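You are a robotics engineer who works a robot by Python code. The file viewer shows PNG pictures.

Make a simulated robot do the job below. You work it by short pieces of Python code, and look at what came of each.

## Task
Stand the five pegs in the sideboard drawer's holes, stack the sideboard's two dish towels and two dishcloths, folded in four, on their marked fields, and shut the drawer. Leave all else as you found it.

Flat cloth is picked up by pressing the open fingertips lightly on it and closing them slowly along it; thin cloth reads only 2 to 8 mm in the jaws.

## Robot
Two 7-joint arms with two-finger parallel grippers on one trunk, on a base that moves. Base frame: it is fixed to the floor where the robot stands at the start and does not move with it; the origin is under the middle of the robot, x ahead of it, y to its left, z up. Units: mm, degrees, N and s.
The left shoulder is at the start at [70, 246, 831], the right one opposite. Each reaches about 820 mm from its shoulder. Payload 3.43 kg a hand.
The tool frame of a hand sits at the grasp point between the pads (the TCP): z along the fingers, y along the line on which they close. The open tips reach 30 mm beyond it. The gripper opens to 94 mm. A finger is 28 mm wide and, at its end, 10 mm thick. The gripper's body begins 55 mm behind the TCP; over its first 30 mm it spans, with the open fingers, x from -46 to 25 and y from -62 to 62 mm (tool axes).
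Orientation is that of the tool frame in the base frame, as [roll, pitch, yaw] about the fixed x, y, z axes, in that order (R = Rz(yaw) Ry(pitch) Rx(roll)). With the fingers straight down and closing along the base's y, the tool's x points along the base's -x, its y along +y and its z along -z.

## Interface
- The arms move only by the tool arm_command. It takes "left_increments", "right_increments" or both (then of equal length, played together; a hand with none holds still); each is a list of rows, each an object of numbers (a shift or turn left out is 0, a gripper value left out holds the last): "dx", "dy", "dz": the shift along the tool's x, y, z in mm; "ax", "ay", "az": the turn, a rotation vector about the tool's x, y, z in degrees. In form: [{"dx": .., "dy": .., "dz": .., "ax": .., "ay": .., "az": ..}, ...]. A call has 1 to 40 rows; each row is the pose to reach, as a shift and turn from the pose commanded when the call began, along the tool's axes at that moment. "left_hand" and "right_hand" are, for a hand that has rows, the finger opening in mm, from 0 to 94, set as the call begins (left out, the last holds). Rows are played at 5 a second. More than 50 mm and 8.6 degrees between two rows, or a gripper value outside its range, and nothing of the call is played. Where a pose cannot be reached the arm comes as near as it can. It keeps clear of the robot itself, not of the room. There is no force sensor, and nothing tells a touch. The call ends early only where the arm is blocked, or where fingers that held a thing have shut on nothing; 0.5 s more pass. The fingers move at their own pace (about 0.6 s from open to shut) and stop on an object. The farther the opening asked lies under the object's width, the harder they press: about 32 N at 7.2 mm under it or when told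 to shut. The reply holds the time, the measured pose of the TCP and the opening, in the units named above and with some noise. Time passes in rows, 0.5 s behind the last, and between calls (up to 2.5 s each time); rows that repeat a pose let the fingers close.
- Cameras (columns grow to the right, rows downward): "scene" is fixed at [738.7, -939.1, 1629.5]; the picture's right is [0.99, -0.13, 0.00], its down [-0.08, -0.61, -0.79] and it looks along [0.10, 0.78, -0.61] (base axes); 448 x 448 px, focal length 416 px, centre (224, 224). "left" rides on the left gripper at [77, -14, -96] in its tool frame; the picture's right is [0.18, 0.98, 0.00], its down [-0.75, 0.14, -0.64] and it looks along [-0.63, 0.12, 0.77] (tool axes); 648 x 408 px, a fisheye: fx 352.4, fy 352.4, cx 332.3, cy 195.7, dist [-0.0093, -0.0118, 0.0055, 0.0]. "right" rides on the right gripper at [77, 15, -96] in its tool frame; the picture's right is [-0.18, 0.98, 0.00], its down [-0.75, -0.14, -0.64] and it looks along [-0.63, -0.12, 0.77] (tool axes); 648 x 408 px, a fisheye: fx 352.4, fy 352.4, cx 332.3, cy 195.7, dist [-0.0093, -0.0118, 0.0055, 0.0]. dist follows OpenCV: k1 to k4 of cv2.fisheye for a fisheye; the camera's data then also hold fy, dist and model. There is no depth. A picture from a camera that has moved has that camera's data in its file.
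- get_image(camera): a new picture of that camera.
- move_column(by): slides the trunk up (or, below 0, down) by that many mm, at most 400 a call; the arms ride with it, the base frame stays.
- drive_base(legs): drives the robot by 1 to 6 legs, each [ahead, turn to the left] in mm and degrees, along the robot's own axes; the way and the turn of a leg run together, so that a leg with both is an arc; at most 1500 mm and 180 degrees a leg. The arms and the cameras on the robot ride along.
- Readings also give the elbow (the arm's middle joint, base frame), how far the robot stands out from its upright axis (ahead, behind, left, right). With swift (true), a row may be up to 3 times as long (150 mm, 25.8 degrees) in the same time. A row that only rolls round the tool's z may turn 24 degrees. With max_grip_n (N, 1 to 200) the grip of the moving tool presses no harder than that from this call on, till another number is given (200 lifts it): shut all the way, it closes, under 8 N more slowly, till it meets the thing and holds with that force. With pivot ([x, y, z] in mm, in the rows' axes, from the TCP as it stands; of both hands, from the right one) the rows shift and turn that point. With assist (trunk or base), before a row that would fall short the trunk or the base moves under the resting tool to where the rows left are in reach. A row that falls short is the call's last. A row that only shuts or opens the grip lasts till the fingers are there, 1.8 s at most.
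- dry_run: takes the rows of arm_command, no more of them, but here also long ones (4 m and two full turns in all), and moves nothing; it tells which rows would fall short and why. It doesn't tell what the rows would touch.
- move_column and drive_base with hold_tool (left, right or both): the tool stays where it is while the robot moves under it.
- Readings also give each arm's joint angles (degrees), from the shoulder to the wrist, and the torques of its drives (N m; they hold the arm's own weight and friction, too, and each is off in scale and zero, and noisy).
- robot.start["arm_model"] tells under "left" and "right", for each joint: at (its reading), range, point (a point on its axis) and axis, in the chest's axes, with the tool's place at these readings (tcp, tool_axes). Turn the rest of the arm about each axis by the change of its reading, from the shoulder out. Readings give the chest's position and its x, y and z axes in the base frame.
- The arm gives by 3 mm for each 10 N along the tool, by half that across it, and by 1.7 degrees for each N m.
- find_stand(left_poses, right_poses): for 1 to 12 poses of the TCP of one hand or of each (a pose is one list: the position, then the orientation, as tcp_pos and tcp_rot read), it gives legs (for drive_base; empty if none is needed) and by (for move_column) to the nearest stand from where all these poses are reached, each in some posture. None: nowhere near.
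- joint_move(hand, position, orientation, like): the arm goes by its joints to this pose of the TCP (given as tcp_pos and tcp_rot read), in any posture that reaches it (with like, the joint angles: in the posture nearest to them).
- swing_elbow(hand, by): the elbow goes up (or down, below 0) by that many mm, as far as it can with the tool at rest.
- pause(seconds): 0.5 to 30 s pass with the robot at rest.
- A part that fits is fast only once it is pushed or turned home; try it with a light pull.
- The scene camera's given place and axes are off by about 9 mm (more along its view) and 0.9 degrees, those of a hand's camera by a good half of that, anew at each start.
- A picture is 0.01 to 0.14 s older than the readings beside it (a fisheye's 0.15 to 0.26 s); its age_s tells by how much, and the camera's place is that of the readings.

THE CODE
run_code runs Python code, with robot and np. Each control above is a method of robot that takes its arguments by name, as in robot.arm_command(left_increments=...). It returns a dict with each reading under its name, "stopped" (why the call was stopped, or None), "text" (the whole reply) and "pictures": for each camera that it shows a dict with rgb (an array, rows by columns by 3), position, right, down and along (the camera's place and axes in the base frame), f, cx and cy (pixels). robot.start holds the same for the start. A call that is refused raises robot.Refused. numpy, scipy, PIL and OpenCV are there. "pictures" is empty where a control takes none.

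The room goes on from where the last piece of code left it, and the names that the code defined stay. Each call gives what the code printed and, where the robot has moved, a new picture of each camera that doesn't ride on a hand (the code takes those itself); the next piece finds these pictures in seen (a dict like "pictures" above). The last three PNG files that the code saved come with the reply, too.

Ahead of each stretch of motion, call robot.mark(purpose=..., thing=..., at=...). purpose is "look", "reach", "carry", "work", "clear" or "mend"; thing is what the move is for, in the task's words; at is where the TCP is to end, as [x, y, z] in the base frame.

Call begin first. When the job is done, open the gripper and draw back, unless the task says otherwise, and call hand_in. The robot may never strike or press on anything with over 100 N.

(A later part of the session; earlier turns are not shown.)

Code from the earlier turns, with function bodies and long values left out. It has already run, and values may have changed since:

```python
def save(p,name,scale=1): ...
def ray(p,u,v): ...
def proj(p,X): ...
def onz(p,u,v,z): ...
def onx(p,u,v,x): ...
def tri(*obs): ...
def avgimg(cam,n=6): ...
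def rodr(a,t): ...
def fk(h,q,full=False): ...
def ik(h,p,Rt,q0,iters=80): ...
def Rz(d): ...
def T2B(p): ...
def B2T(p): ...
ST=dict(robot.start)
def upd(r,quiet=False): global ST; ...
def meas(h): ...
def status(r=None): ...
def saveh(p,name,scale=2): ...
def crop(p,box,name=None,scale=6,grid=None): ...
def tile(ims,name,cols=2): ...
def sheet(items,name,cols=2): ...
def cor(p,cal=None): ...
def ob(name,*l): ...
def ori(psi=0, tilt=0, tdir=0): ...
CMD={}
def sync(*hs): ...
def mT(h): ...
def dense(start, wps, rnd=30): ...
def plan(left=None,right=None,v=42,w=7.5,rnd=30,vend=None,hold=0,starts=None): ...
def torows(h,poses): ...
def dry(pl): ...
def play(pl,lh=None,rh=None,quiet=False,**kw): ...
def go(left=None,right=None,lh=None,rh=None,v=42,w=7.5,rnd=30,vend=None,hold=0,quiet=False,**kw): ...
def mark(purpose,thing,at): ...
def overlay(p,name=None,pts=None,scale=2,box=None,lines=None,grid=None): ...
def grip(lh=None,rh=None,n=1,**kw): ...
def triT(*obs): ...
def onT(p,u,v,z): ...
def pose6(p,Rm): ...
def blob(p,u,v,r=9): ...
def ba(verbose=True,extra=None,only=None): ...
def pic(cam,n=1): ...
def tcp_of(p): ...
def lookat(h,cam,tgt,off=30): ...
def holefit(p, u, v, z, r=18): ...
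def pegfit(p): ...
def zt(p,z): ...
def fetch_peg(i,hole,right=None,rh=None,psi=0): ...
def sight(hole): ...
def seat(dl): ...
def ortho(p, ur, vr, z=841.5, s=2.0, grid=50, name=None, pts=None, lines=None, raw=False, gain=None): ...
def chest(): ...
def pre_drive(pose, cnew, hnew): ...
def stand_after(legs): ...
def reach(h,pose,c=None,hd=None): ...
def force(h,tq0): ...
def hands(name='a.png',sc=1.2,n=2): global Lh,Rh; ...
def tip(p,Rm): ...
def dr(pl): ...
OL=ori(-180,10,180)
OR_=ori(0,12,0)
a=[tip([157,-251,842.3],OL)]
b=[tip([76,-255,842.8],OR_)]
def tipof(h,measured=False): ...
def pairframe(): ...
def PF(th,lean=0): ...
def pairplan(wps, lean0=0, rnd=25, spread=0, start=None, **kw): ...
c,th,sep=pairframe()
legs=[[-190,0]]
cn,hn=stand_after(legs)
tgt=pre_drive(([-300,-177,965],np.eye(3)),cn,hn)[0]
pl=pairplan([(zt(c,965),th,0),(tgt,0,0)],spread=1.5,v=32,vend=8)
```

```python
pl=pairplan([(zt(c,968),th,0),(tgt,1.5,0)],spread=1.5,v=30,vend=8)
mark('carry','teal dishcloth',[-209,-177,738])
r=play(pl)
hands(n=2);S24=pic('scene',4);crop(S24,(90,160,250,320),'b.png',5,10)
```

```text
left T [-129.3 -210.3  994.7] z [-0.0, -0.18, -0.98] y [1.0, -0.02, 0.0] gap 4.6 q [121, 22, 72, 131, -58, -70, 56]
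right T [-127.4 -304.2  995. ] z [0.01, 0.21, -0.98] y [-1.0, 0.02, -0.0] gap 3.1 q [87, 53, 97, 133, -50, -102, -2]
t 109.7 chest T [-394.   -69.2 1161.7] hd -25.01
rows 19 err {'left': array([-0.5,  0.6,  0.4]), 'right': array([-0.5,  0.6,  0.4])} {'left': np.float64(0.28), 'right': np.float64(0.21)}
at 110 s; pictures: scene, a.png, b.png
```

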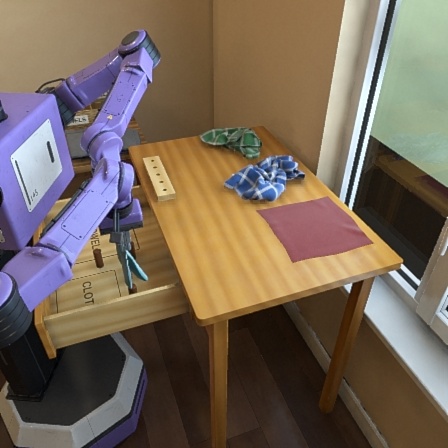

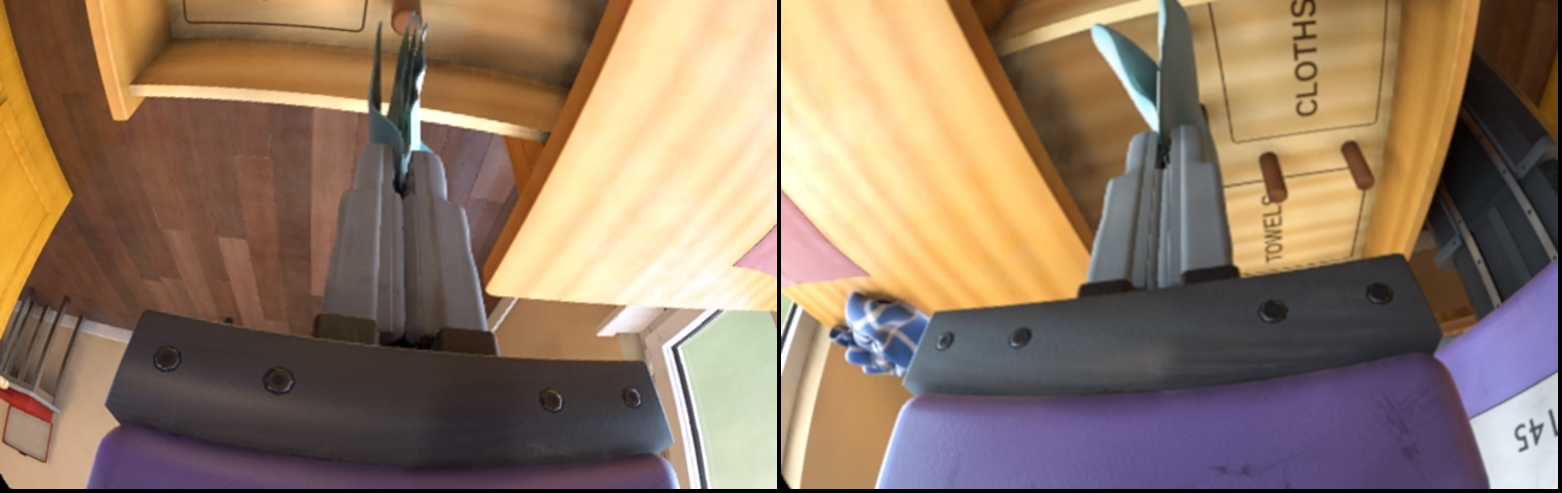

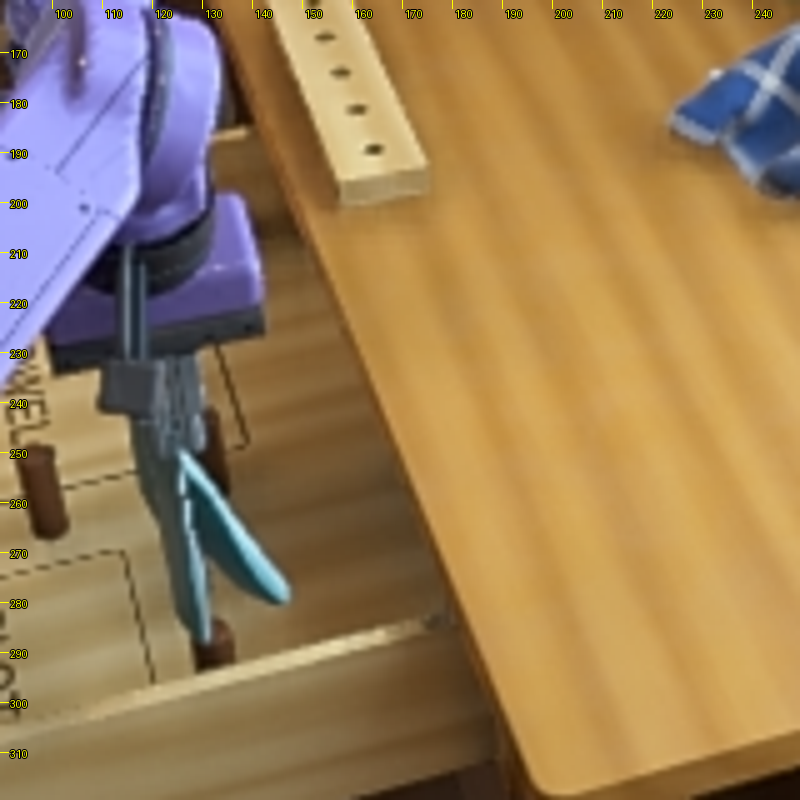

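```python
keep={h:(CMD[h][0]-mT(h)[0],CMD[h][1]@mT(h)[1].T) for h in CMD}
def drive(legs,quiet=False,**kw):
    # drive, keeping the small offset between commanded and measured pose
    c0,h0=chest();off={h:(CMD[h][0]-mT(h)[0],mT(h)[1].T@CMD[h][1]) for h in CMD}
    r=upd(robot.drive_base(legs=legs,**kw),quiet);c1,h1=chest()
    for h in CMD: CMD[h]=(mT(h)[0]+Rz(h1-h0)@off[h][0],mT(h)[1]@off[h][1])
    return r
def column(by,quiet=False,**kw):
    off={h:(CMD[h][0]-mT(h)[0],mT(h)[1].T@CMD[h][1]) for h in CMD}
    r=upd(robot.move_column(by=by,**kw),quiet)
    for h in CMD: CMD[h]=(mT(h)[0]+off[h][0],mT(h)[1]@off[h][1])
    return r
r=drive(legs)
print(pairframe())
pl=pairplan([([-305,-175,832],1.5,-26)],v=30,vend=8)
if dr(pl):
    play(pl);hands(n=2);S25=pic('scene',4);crop(S25,(20,180,180,340),'b.png',5,10)
```

```text
left T [-296.8 -131.5  995.2] z [-0.0, -0.17, -0.99] y [1.0, -0.02, 0.0] gap 4.6 q [122, 22, 72, 130, -57, -70, 56]
right T [-294.8 -225.2  995.7] z [0.01, 0.21, -0.98] y [-1.0, 0.02, -0.01] gap 3.1 q [87, 53, 97, 133, -50, -102, -2]
t 112.5 chest T [-562.1    9.6 1161.8] hd -24.93
(array([-295.2, -178.4,  965.6]), np.float64(1.5753099858534938), np.float64(82.51925705649073))
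7 rows: every row is in reach
left T [-292.1 -129.1  857.7] z [-0.43, -0.18, -0.88] y [0.9, -0.03, -0.43] gap 4.6 q [93, 28, 64, 118, -60, -56, 29]
right T [-289.6 -222.2  858.4] z [-0.42, 0.2, -0.89] y [-0.9, 0.03, 0.43] gap 3.1 q [76, 38, 83, 109, -45, -107, -6]
t 114.4 chest T [-560.1    8.5 1158. ] hd -24.93
rows 7 err {'left': array([ 1.1, -0.7, -0.4]), 'right': array([ 1.4, -0.2, -0.5])} {'left': np.float64(0.33), 'right': np.float64(0.26)}
at 115 s; pictures: scene, a.png, b.png
```

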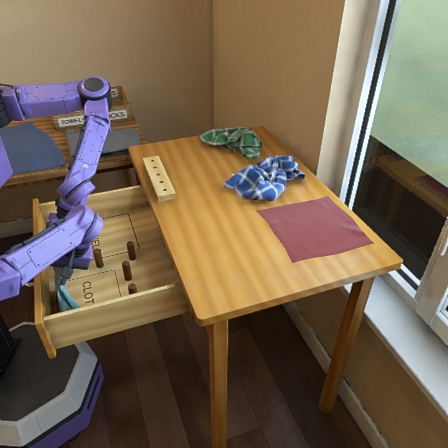

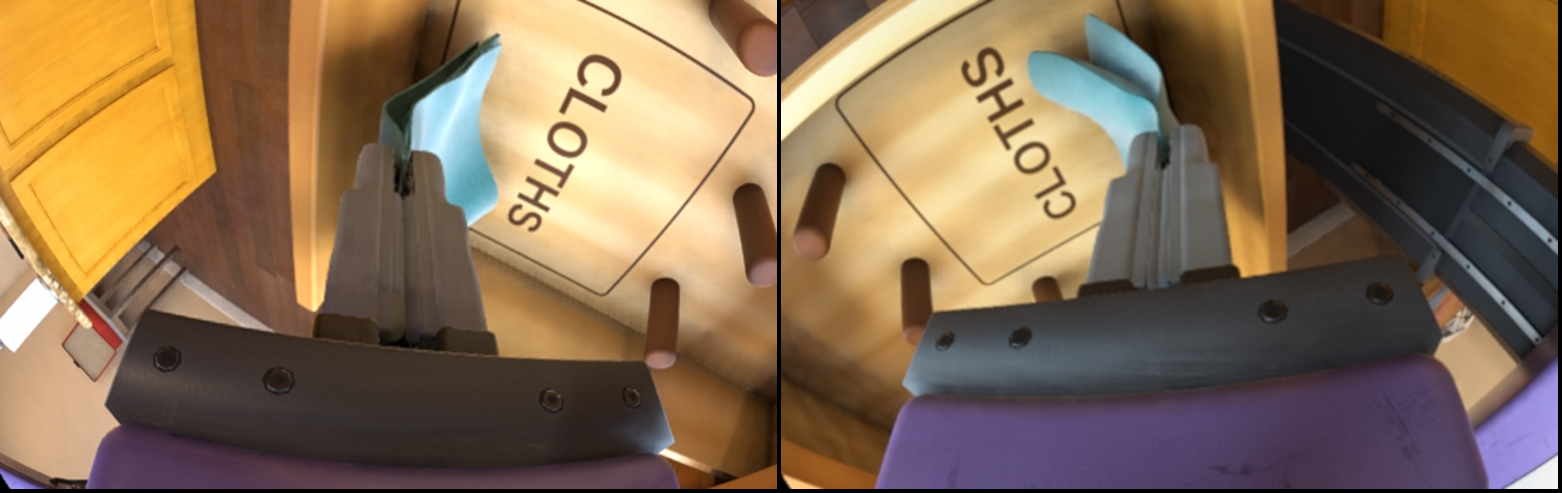

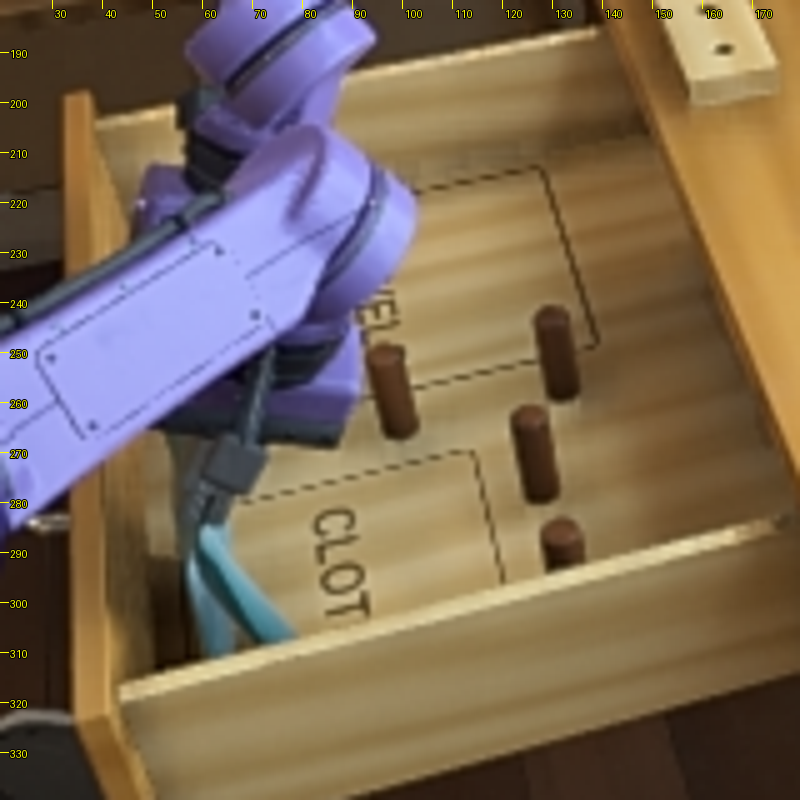

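```python
sheet([(Lh,(300,10,440,200),4),(Rh,(190,0,350,140),5)],'a.png')
print('lead R',triT((Lh,414,161),(Rh,208,47)))
for z in (715,725,735): print(z,'trail R',onT(Rh,256,11,z),'L',onT(Lh,416,29,z),onT(Lh,404,34,z))
print(pairframe())
```

```text
lead R (array([-275.2, -229.8,  700.8]), [1.3, 1.3])
715 trail R [-315.1 -244.1  715. ] L [-305.9 -114.1  715. ] [-312.5 -120.8  715. ]
725 trail R [-313.1 -247.2  725. ] L [-304.2 -110.5  725. ] [-310.5 -116.8  725. ]
735 trail R [-311.1 -250.4  735. ] L [-302.5 -106.8  735. ] [-308.4 -112.8  735. ]
(array([-305., -175.,  832.]), np.float64(1.7179697300456382), np.float64(82.51925705649073))
at 115 s; pictures: a.png
```

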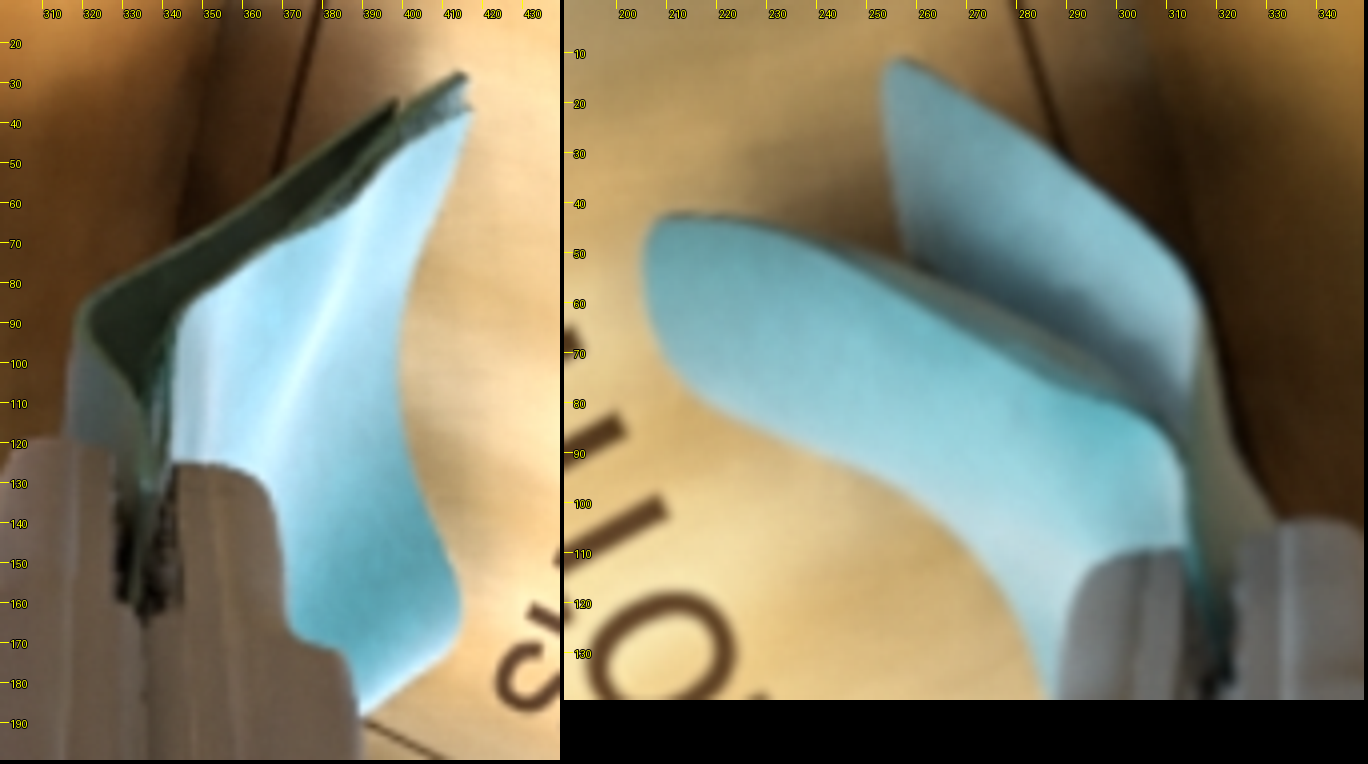

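```python
pl=pairplan([([-343,-176,820],1.5,-30),([-338,-176,803],1.5,-30),([-320,-176,794],1.5,-30),([-290,-176,780],1.5,-28)],lean0=-26,v=16,rnd=8,vend=12)
if dr(pl):
    play(pl);hands(n=2);S25=pic('scene',4);crop(S25,(20,220,150,340),'b.png',5,10)
```

```text
8 rows: every row is in reach
left T [-275.6 -129.9  805. ] z [-0.47, -0.18, -0.87] y [0.88, -0.03, -0.47] gap 4.6 q [84, 28, 63, 110, -61, -54, 19]
right T [-274.  -222.9  806.5] z [-0.45, 0.19, -0.87] y [-0.88, 0.03, 0.47] gap 3.1 q [70, 32, 83, 98, -49, -106, -12]
t 118.5 chest T [-560.2    8.5 1162.2] hd -24.93
rows 8 err {'left': array([ 1.5, -0.5, -0.7]), 'right': array([1.4, 0.2, 0.1])} {'left': np.float64(0.25), 'right': np.float64(0.22)}
at 118 s; pictures: scene, a.png, b.png
```

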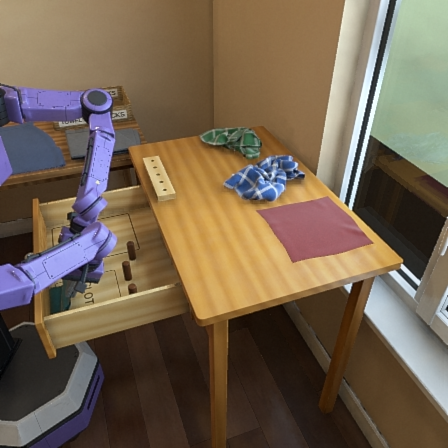

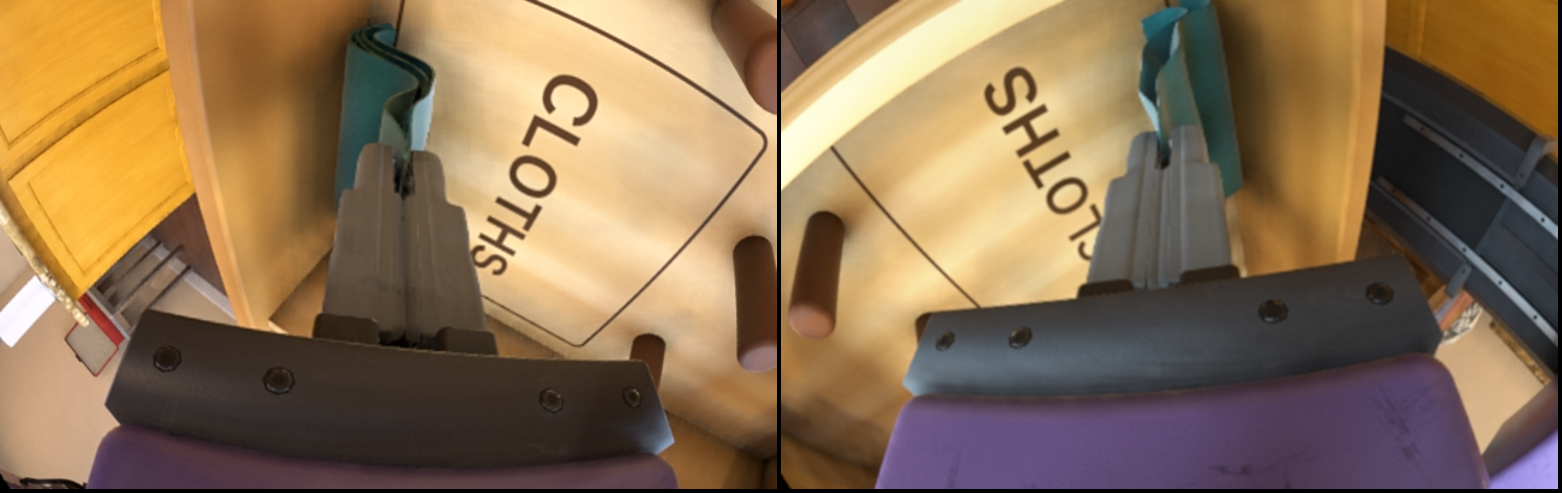

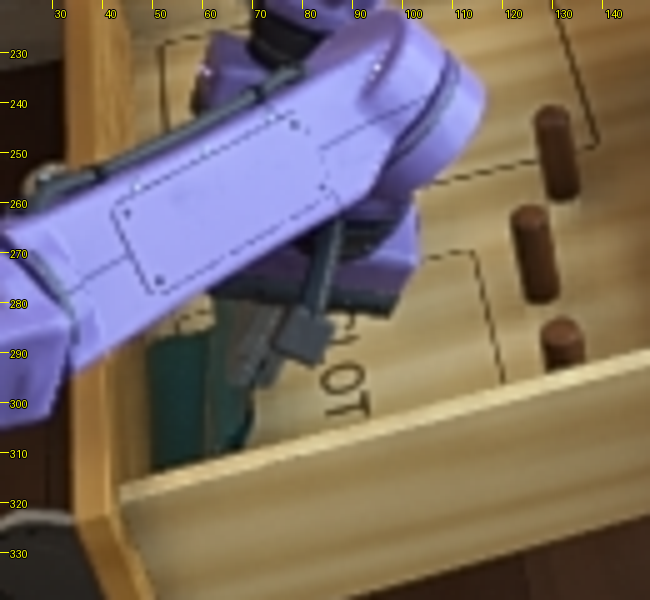

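```python
pl=pairplan([([-250,-176,772],1.5,-24),([-222,-176,742],1.5,-18)],lean0=-28,v=16,rnd=15,vend=10)
if dr(pl):
    play(pl);hands(n=2);S25=pic('scene',4);crop(S25,(20,220,150,340),'b.png',5,10)
```

```text
7 rows: every row is in reach
left T [-212.5 -130.4  769.6] z [-0.31, -0.18, -0.93] y [0.95, -0.03, -0.31] gap 4.6 q [84, 27, 61, 102, -69, -55, 18]
right T [-211.1 -223.3  770.4] z [-0.29, 0.2, -0.93] y [-0.95, 0.03, 0.31] gap 3.1 q [65, 27, 86, 87, -62, -98, -22]
t 120.5 chest T [-560.2    8.6 1162.5] hd -24.93
rows 7 err {'left': array([ 1.3, -0.9, -0.1]), 'right': array([ 1. , -0.1,  0.1])} {'left': np.float64(0.08), 'right': np.float64(0.27)}
at 120 s; pictures: scene, a.png, b.png
```

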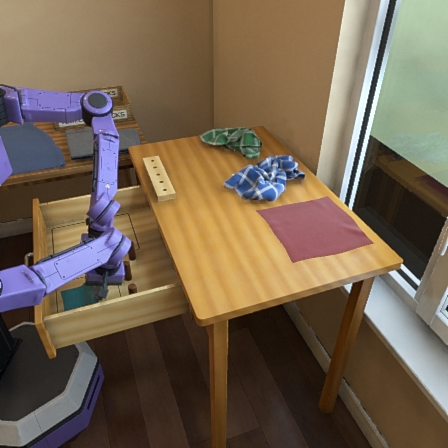

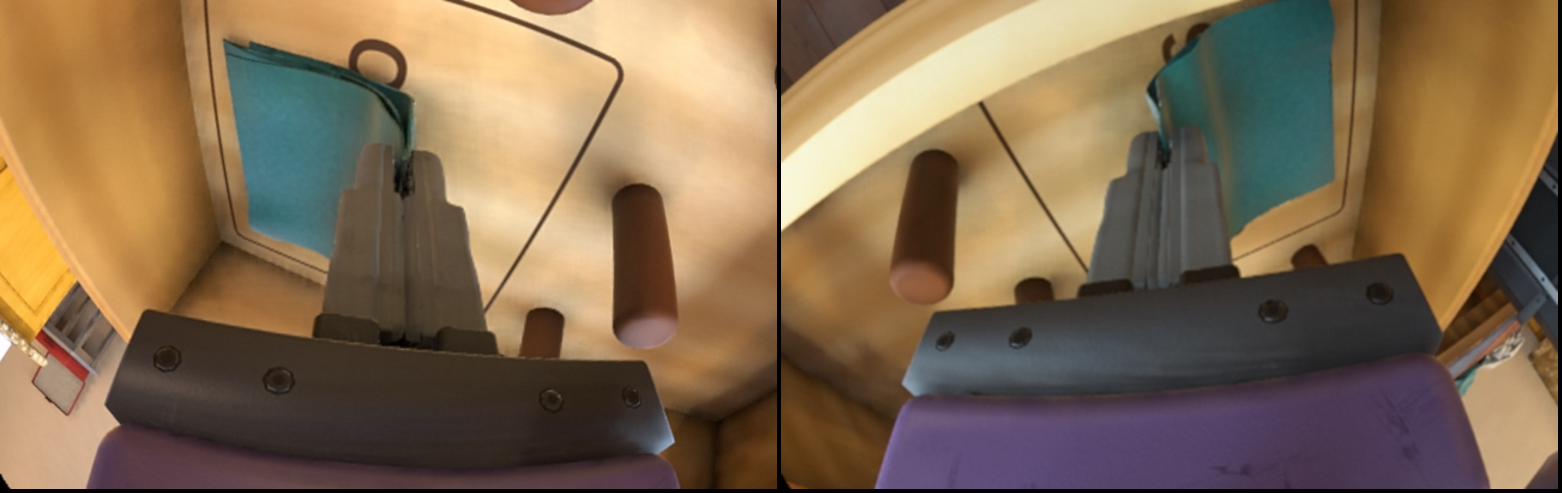

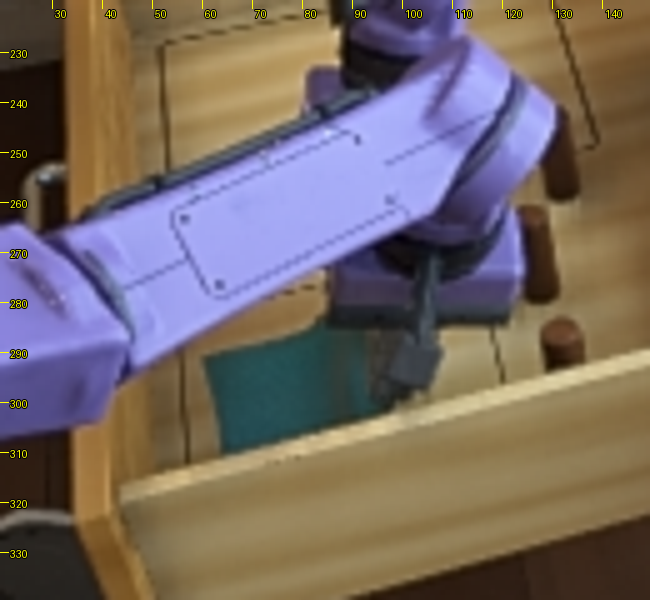

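```python
pl=pairplan([([-207,-176,712],1.5,-12)],lean0=-18,v=14,vend=6)
play(pl,quiet=True)
mark('clear','teal dishcloth',[-185,-176,830])
pl=pairplan([([-184,-176,714],1.5,-7),([-184,-176,790],1.5,0)],lean0=-12,v=14,rnd=5,vend=14);pl={h:[CMD[h]]*2+x for h,x in pl.items()}
play(pl,lh=16,rh=16);hands(n=2);S26=pic('scene',4);crop(S26,(20,220,150,340),'b.png',5,10)
```

```text
left T [-182.8 -130.8  818.8] z [-0.01, -0.17, -0.99] y [1.0, -0.02, -0.0] gap 15.8 q [97, 25, 57, 112, -84, -59, 38]
right T [-181.3 -223.9  819.6] z [0.0, 0.21, -0.98] y [-1.0, 0.03, 0.0] gap 16.3 q [67, 34, 91, 100, -76, -88, -22]
t 124.8 chest T [-560.     8.5 1160.8] hd -24.93
rows 10 err {'left': array([ 2.1, -1.1, -0.5]), 'right': array([ 1.9, -0.4, -0.1])} {'left': np.float64(0.13), 'right': np.float64(0.31)}
at 125 s; pictures: scene, a.png, b.png
```

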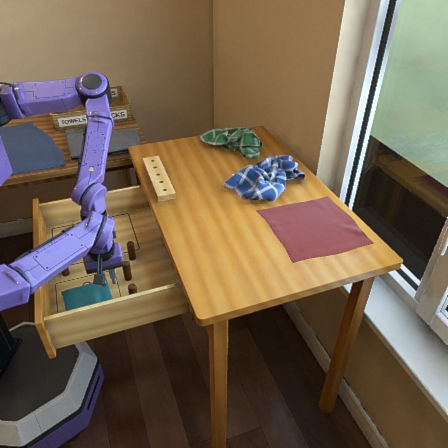

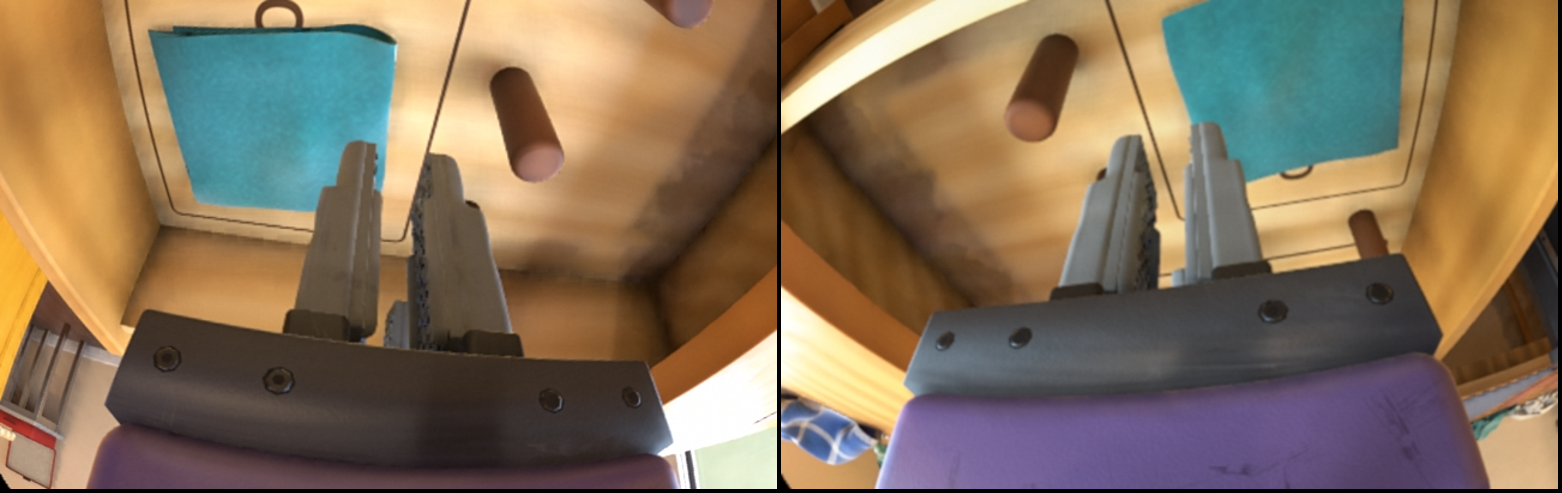

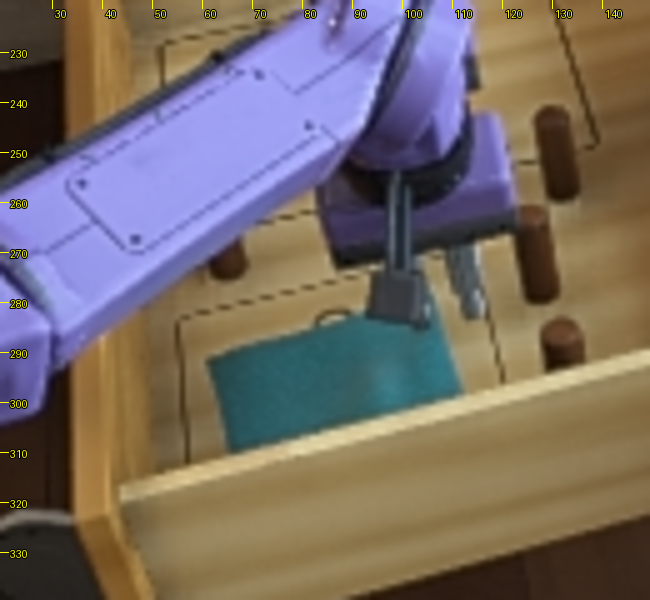

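```python
tile([ortho(p,(-370,-130),(-300,-50),z=705,s=3) for p in (Lh,Rh)],'b.png',2)
crop(Lh,(110,0,350,70),'a.png',6,20)
```

```text
at 125 s; pictures: b.png, a.png
```

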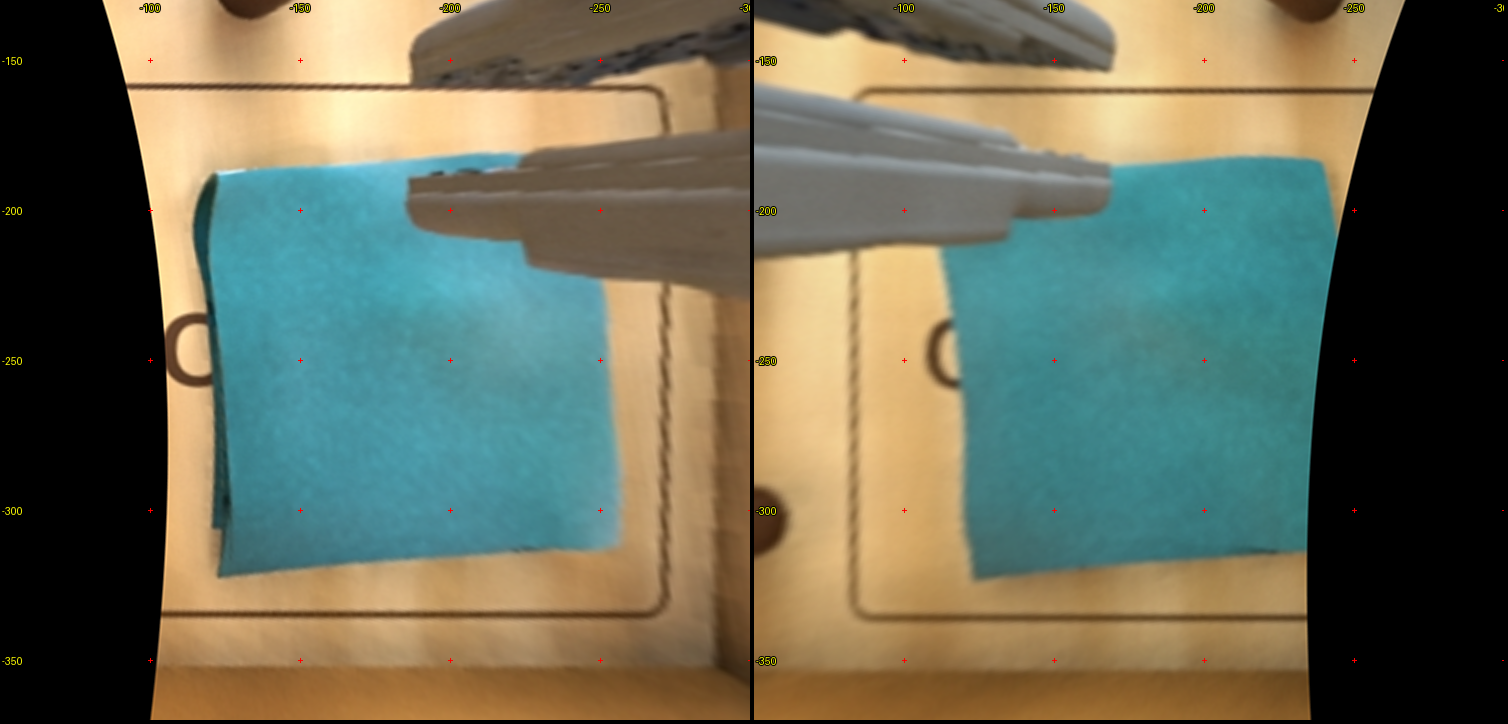

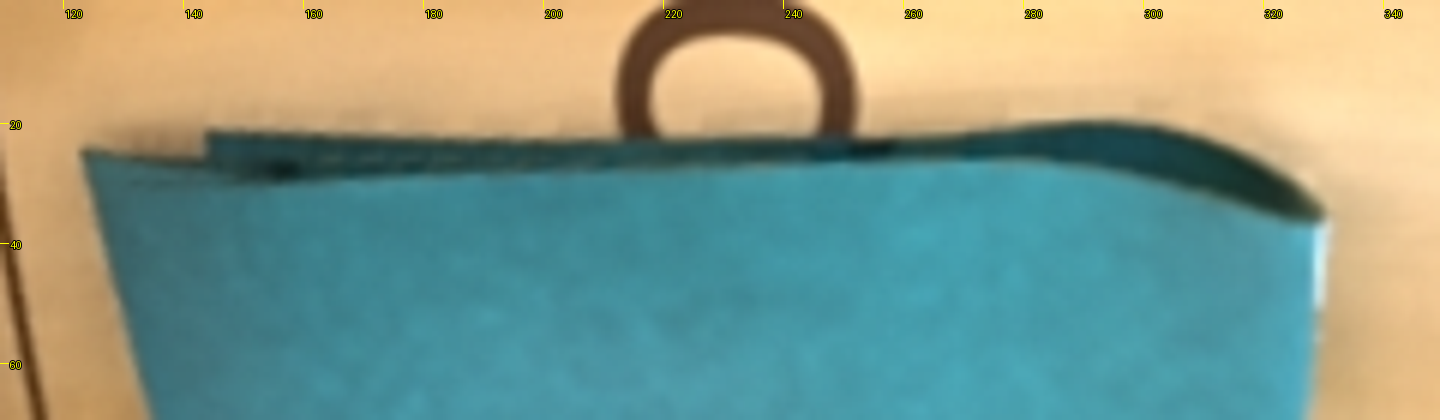

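```python
legs=[[190,0]];cn,hn=stand_after(legs);print(cn,hn)
OD=ori(0,33,0)
A=tip([325,-247,885],OD);B=tip([140,-440,930],ori(90))
print(reach('left',tip([332,-247,848],OD),cn,hn),reach('left',A,cn,hn),reach('right',B,cn,hn))
a=pre_drive(A,cn,hn);b=pre_drive(B,cn,hn);print(a[0],b[0])
pl=plan(left=[tip([-150,-125,880],ori(-75,5,-60)),tip([0,-140,915],ori(-35,20,0)),a],right=[tip([-170,-250,880],ori(90,8,90)),tip([-110,-330,920],ori(90)),b],rnd=40)
dr(pl)
```

```text
[-387.7  -71.6 1160.8] -24.929085309825588
(583, [618.0, 94.0, -128.0]) (571, [612.0, 91.0, -91.0]) (580, [634.0, -112.0, -11.0])
[ 136.4 -166.9  910.2] [ -32.3 -359.9  960. ]
15 rows: every row is in reach
at 125 s; pictures: scene
```

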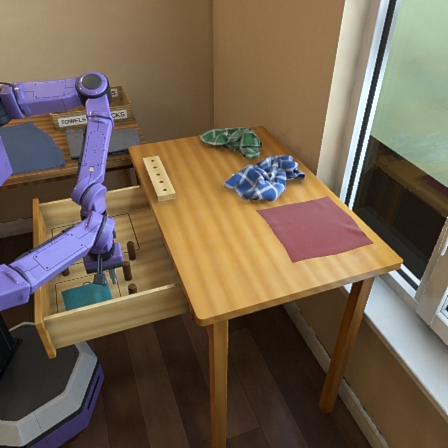

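```python
mark('reach','red dishcloth',tip([332,-247,848],OD)[0])
play(pl,lh=94,rh=46,quiet=True)
drive(legs,True)
Lh=pic('left',2)
r=go(left=[tip([334,-247,848.3],OD)],v=18,vend=3)
hands()
```

```text
left T [ 318.5 -247.1  874.9] z [0.55, 0.0, -0.84] y [-0.0, 1.0, 0.0] gap 93.9 q [97, 5, 46, 53, -77, -60, 98]
right T [ 141.9 -438.6  960.2] z [0.0, 0.0, -1.0] y [-1.0, -0.0, -0.0] gap 46.2 q [86, 16, 96, 55, -60, -111, -40]
t 135.5 chest T [-388.1  -71.2 1161.9] hd -24.82
rows 5 err {'left': array([ 0.8, -0.1,  1.4])} {'left': np.float64(0.22)}
at 135 s; pictures: scene, a.png
```

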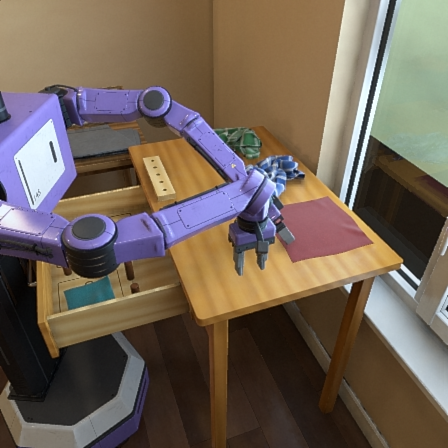

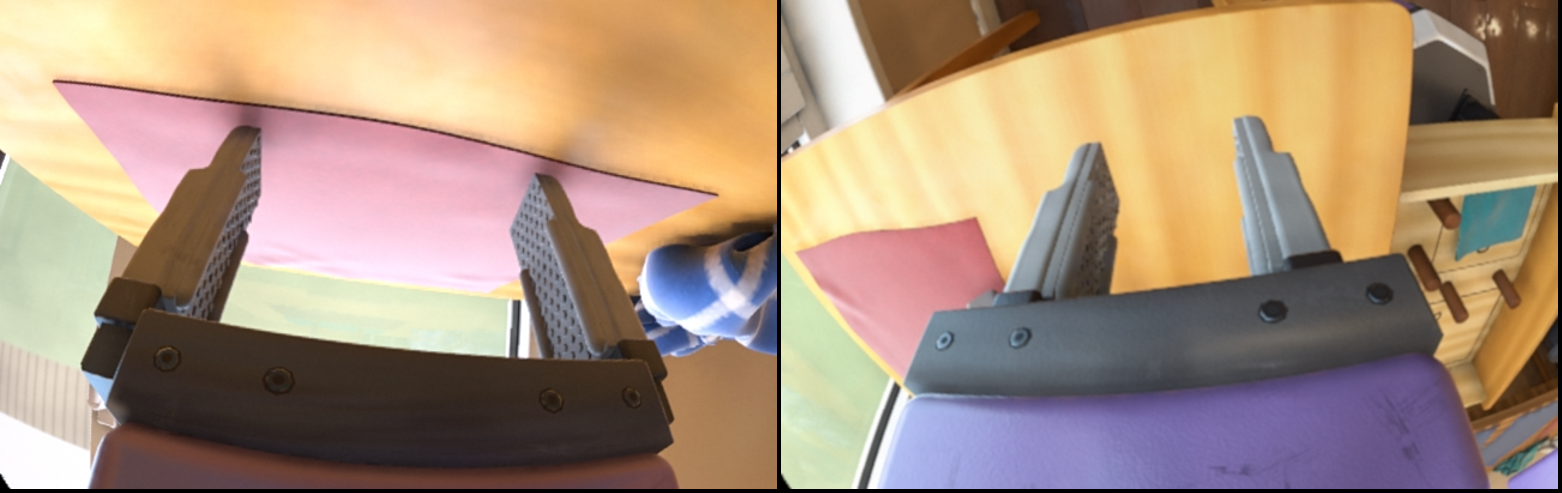

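```python
pl=plan(left=[tip([320,-246,847.8],OD),tip([55,-232,847.8],OD)],v=28,vend=8)
if dr(pl):
    mark('work','red dishcloth',tip([55,-232,848],OD)[0])
    play(pl);hands();S27=pic('scene',4);tile([ortho(p,(-20,350),(-420,-60),s=1.4) for p in (S27,Lh,Rh)],'b.png',3)
```

```text
13 rows: every row is in reach
left T [  40.  -232.6  874.4] z [0.55, 0.0, -0.83] y [-0.0, 1.0, -0.0] gap 93.9 q [119, -3, 44, 110, -84, -71, 158]
right T [ 141.9 -438.5  960.1] z [0.0, 0.0, -1.0] y [-1.0, -0.0, -0.0] gap 46.2 q [86, 16, 96, 55, -60, -111, -40]
t 138.4 chest T [-388.1  -71.2 1161.9] hd -24.82
rows 13 err {'left': array([ 1.3, -0.6,  1.4])} {'left': np.float64(0.53)}
at 138 s; pictures: scene, a.png, b.png
```

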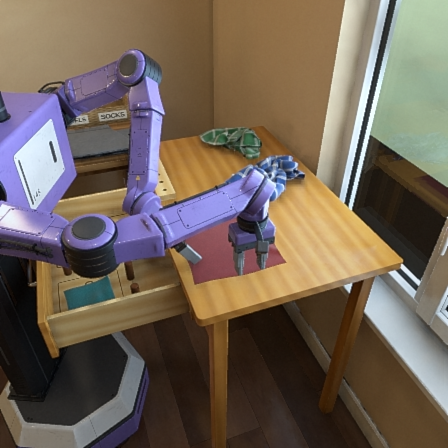

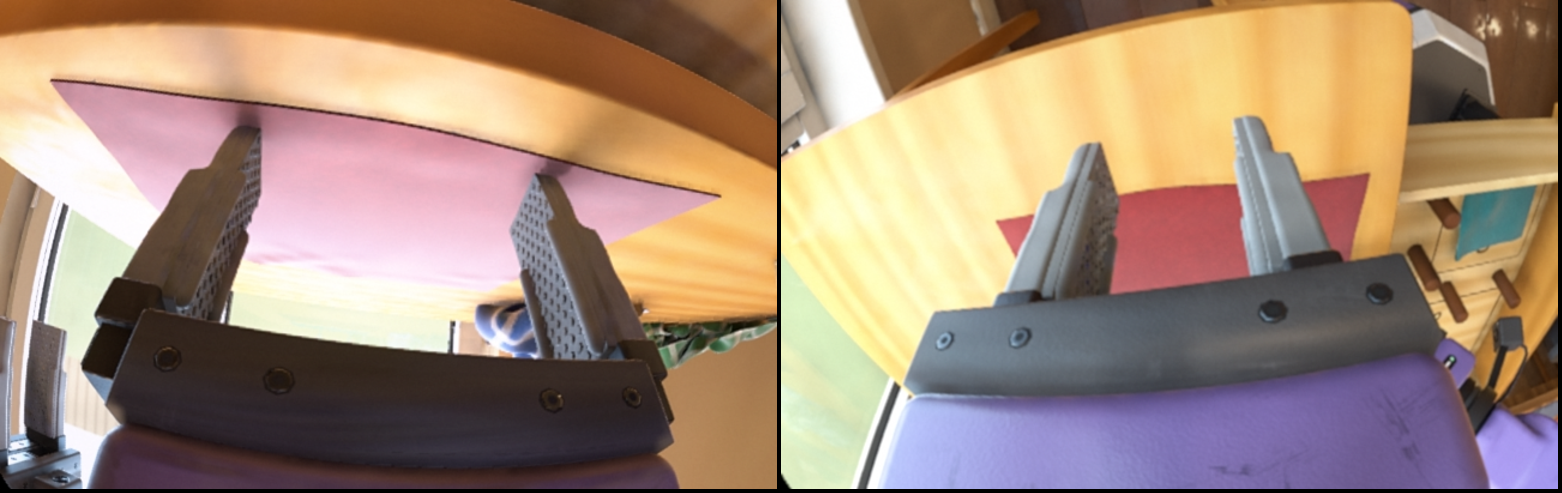

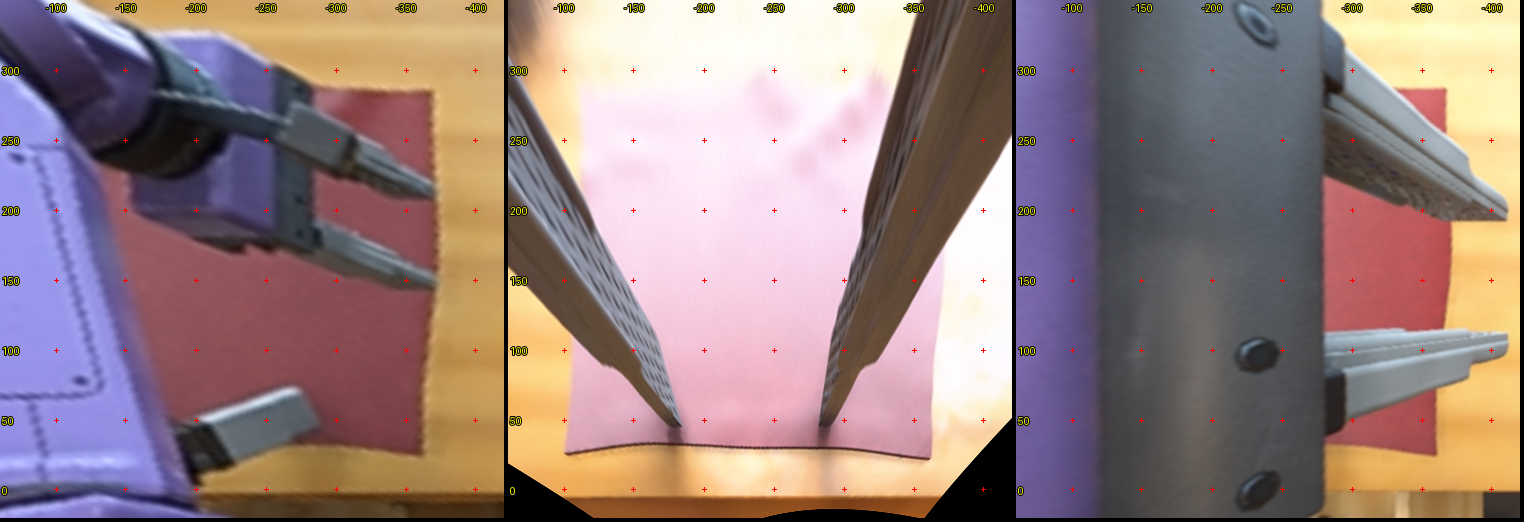

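```python
a=[tip([70,-220,880],ori(-15,28,0)),tip([158.5,-129,880],ori(-90)),tip([158.5,-129,839],ori(-90))]
b=[tip([148,-410,915],ori(90)),tip([156,-351.5,880],ori(90)),tip([156,-351.5,838.7],ori(90))]
pl=plan(left=a,right=b,rnd=15,vend=3)
if dr(pl):
    mark('reach','red dishcloth',a[-1][0])
    play(pl,lh=44,rh=44)
    Lh=pic('left',2);Rh=pic('right',2);tile([ortho(p,(-20,350),(-420,-60),s=1.8) for p in (Lh,Rh)],'b.png',3)
```

```text
17 rows: every row is in reach
left T [ 159.1 -129.7  872. ] z [0.0, 0.0, -1.0] y [1.0, 0.01, 0.0] gap 42.9 q [105, 36, 54, 95, -58, -74, 8]
right T [ 156.5 -350.4  871.5] z [0.01, 0.0, -1.0] y [-1.0, -0.0, -0.01] gap 43.1 q [79, 4, 92, 49, -68, -100, -40]
t 142.2 chest T [-388.8  -70.9 1161.7] hd -24.82
rows 17 err {'left': array([ 0.6, -0.7,  3. ]), 'right': array([0.5, 1.1, 2.8])} {'left': np.float64(0.36), 'right': np.float64(0.37)}
at 142 s; pictures: scene, b.png
```

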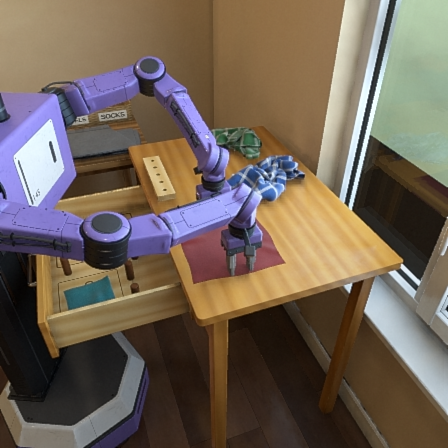

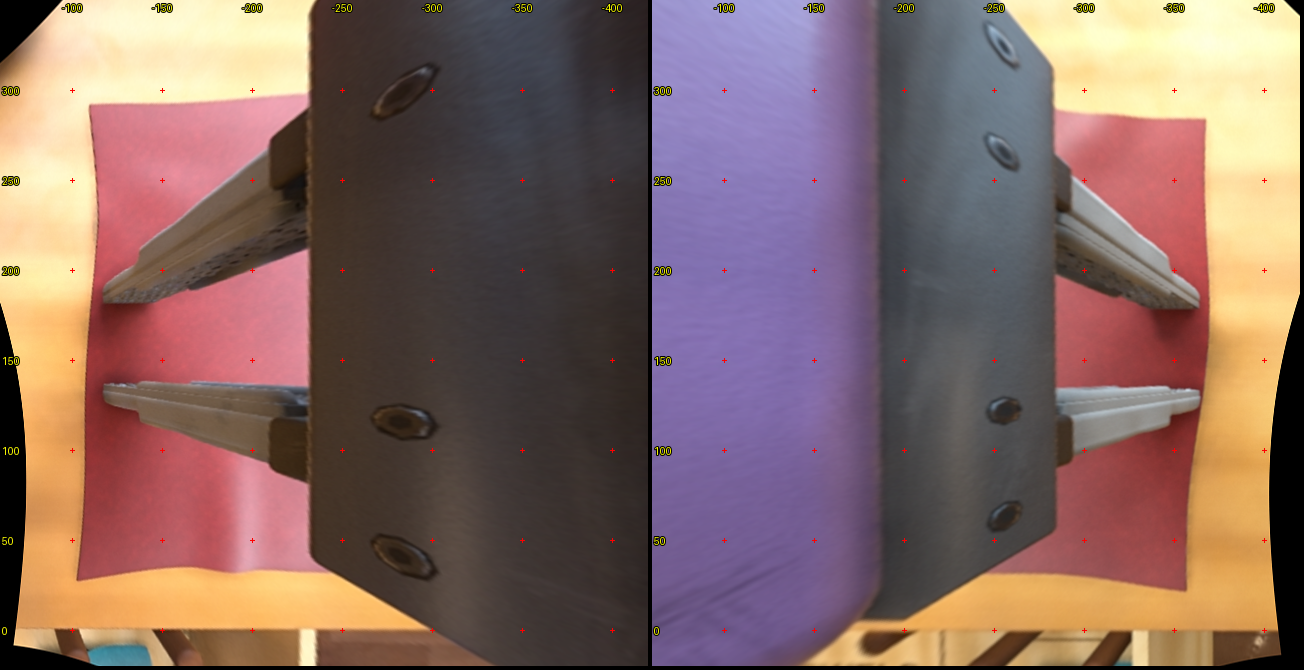

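```python
mark('work','red dishcloth',[60,-240,878])
grip(lh=0,rh=0,n=1,max_grip_n=20,quiet=True);print(ST['left_finger_gap'],ST['right_finger_gap'])
c,th,sep=pairframe();print(c,th,sep)
pl=pairplan([(zt(c,890),th,3),([184,-240,966],th,14)],spread=1.5,v=26,vend=8)
if min(ST['left_finger_gap'],ST['right_finger_gap'])>1.5 and dr(pl):
    play(pl,quiet=True);hands('c.png',0.8,1)
    pl=pairplan([([158,-240,938],th,17),([118,-240,905],th,22),([84,-240,870],th,25),([68,-240,849],th,25)],lean0=14,v=22,vend=6)
    play(pl,quiet=True)
    mark('clear','red dishcloth',[30,-240,950])
    pl=pairplan([([30,-240,850],th,18),([32,-240,915],th,18)],lean0=25,v=18,rnd=6,vend=18);pl={h:[CMD[h]]*2+x for h,x in pl.items()}
    play(pl,lh=16,rh=16)
    hands();S23=pic('scene',4)
    tile([ortho(p,(-20,240),(-420,-80),s=1.5) for p in (S23,Lh,Rh)],'b.png',3)
```

```text
2.6 2.6
[ 157.2 -240.2  838.9] -0.6437457141753669 222.5142467349001
8 rows: every row is in reach
left T [  24.2 -129.8  943.8] z [0.32, -0.0, -0.95] y [0.95, 0.0, 0.32] gap 15.6 q [124, 32, 52, 131, -74, -79, 51]
right T [  22.1 -352.4  943. ] z [0.31, 0.0, -0.95] y [-0.95, -0.0, -0.31] gap 15.6 q [83, 42, 91, 114, -82, -91, -14]
t 152.2 chest T [-387.5  -71.5 1161.4] hd -24.82
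rows 9 err {'left': array([ 0.2, -1.9,  0.1]), 'right': array([ 0.6, -0.5, -0.4])} {'left': np.float64(0.42), 'right': np.float64(0.48)}
at 152 s; pictures: scene, c.png, a.png, b.png
```

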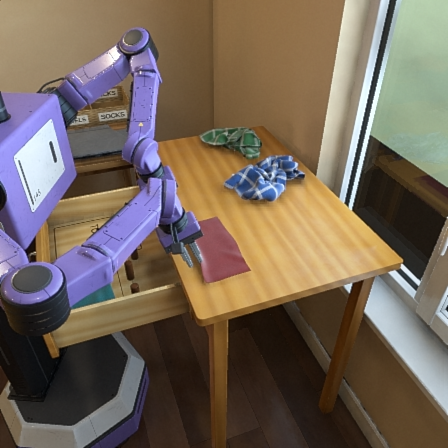

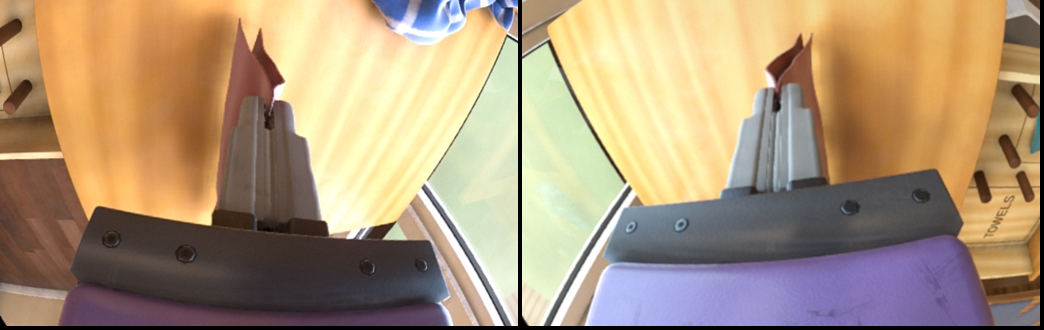

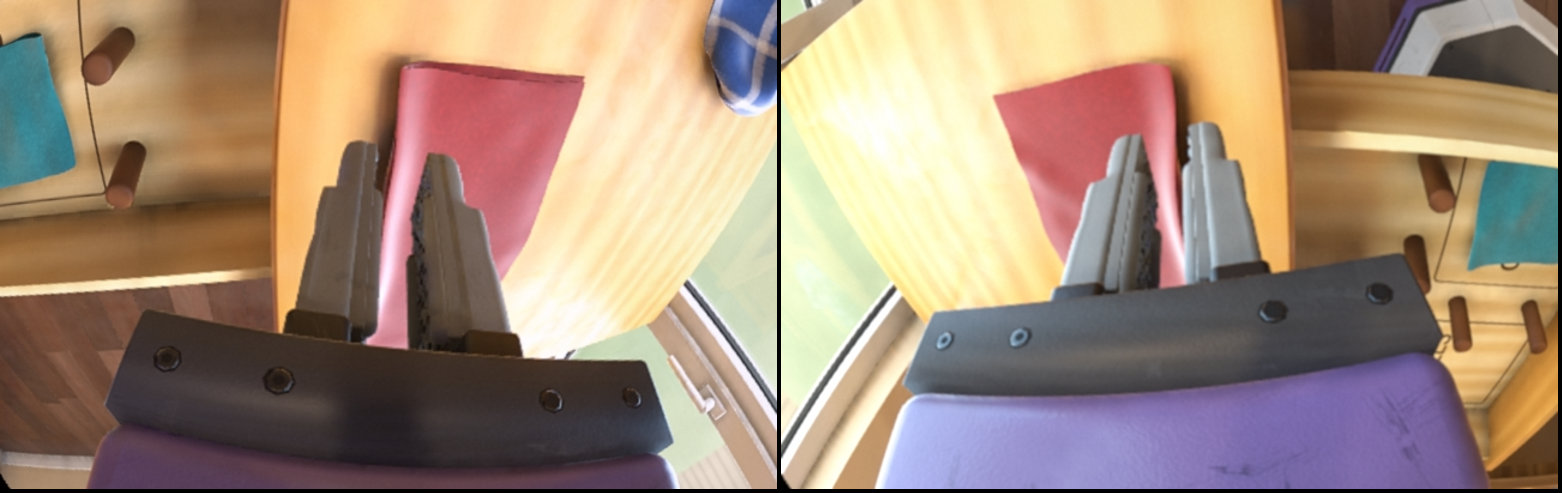

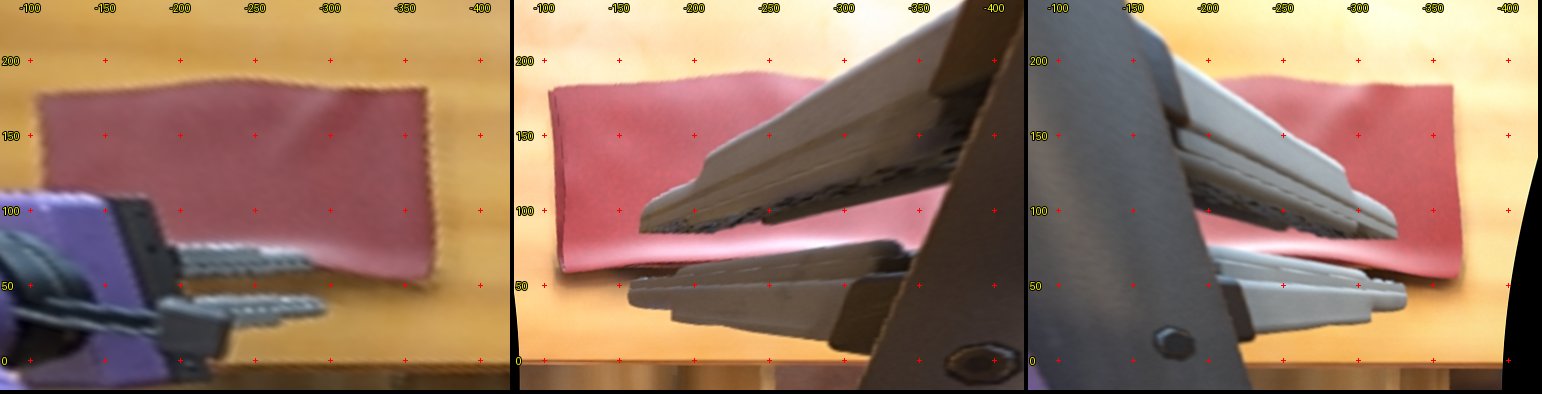

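```python
OL=ori(-178,10,182);OR_=ori(2,10,2)
a=[tip([150,-170,935],ori(-158,8,170)),tip([163,-235,885],OL)]
b=[tip([50,-275,920],ori(22,15,0)),tip([80,-239,885],OR_)]
pl=plan(left=a,right=b,rnd=25,vend=12)
if dr(pl):
    mark('reach','red dishcloth',[163,-235,872])
    play(pl,lh=46,rh=46);hands(sc=1.2,n=3);tile([ortho(p,(0,220),(-400,-70),s=2.2) for p in (Lh,Rh)],'b.png',2)
```

```text
15 rows: every row is in reach
left T [ 169.3 -235.5  914.5] z [-0.18, -0.0, -0.98] y [0.04, -1.0, -0.0] gap 45.5 q [92, 19, 75, 66, -43, -98, -79]
right T [  75.7 -239.4  915.3] z [0.18, 0.01, -0.98] y [-0.04, 1.0, 0.01] gap 45.5 q [87, 15, 84, 91, -74, -91, 78]
t 155.8 chest T [-387.4  -71.4 1163. ] hd -24.82
rows 15 err {'left': array([ 1.1, -0.7, -0. ]), 'right': array([ 0.9, -0.2,  0.8])} {'left': np.float64(0.23), 'right': np.float64(0.44)}
at 156 s; pictures: scene, a.png, b.png
```

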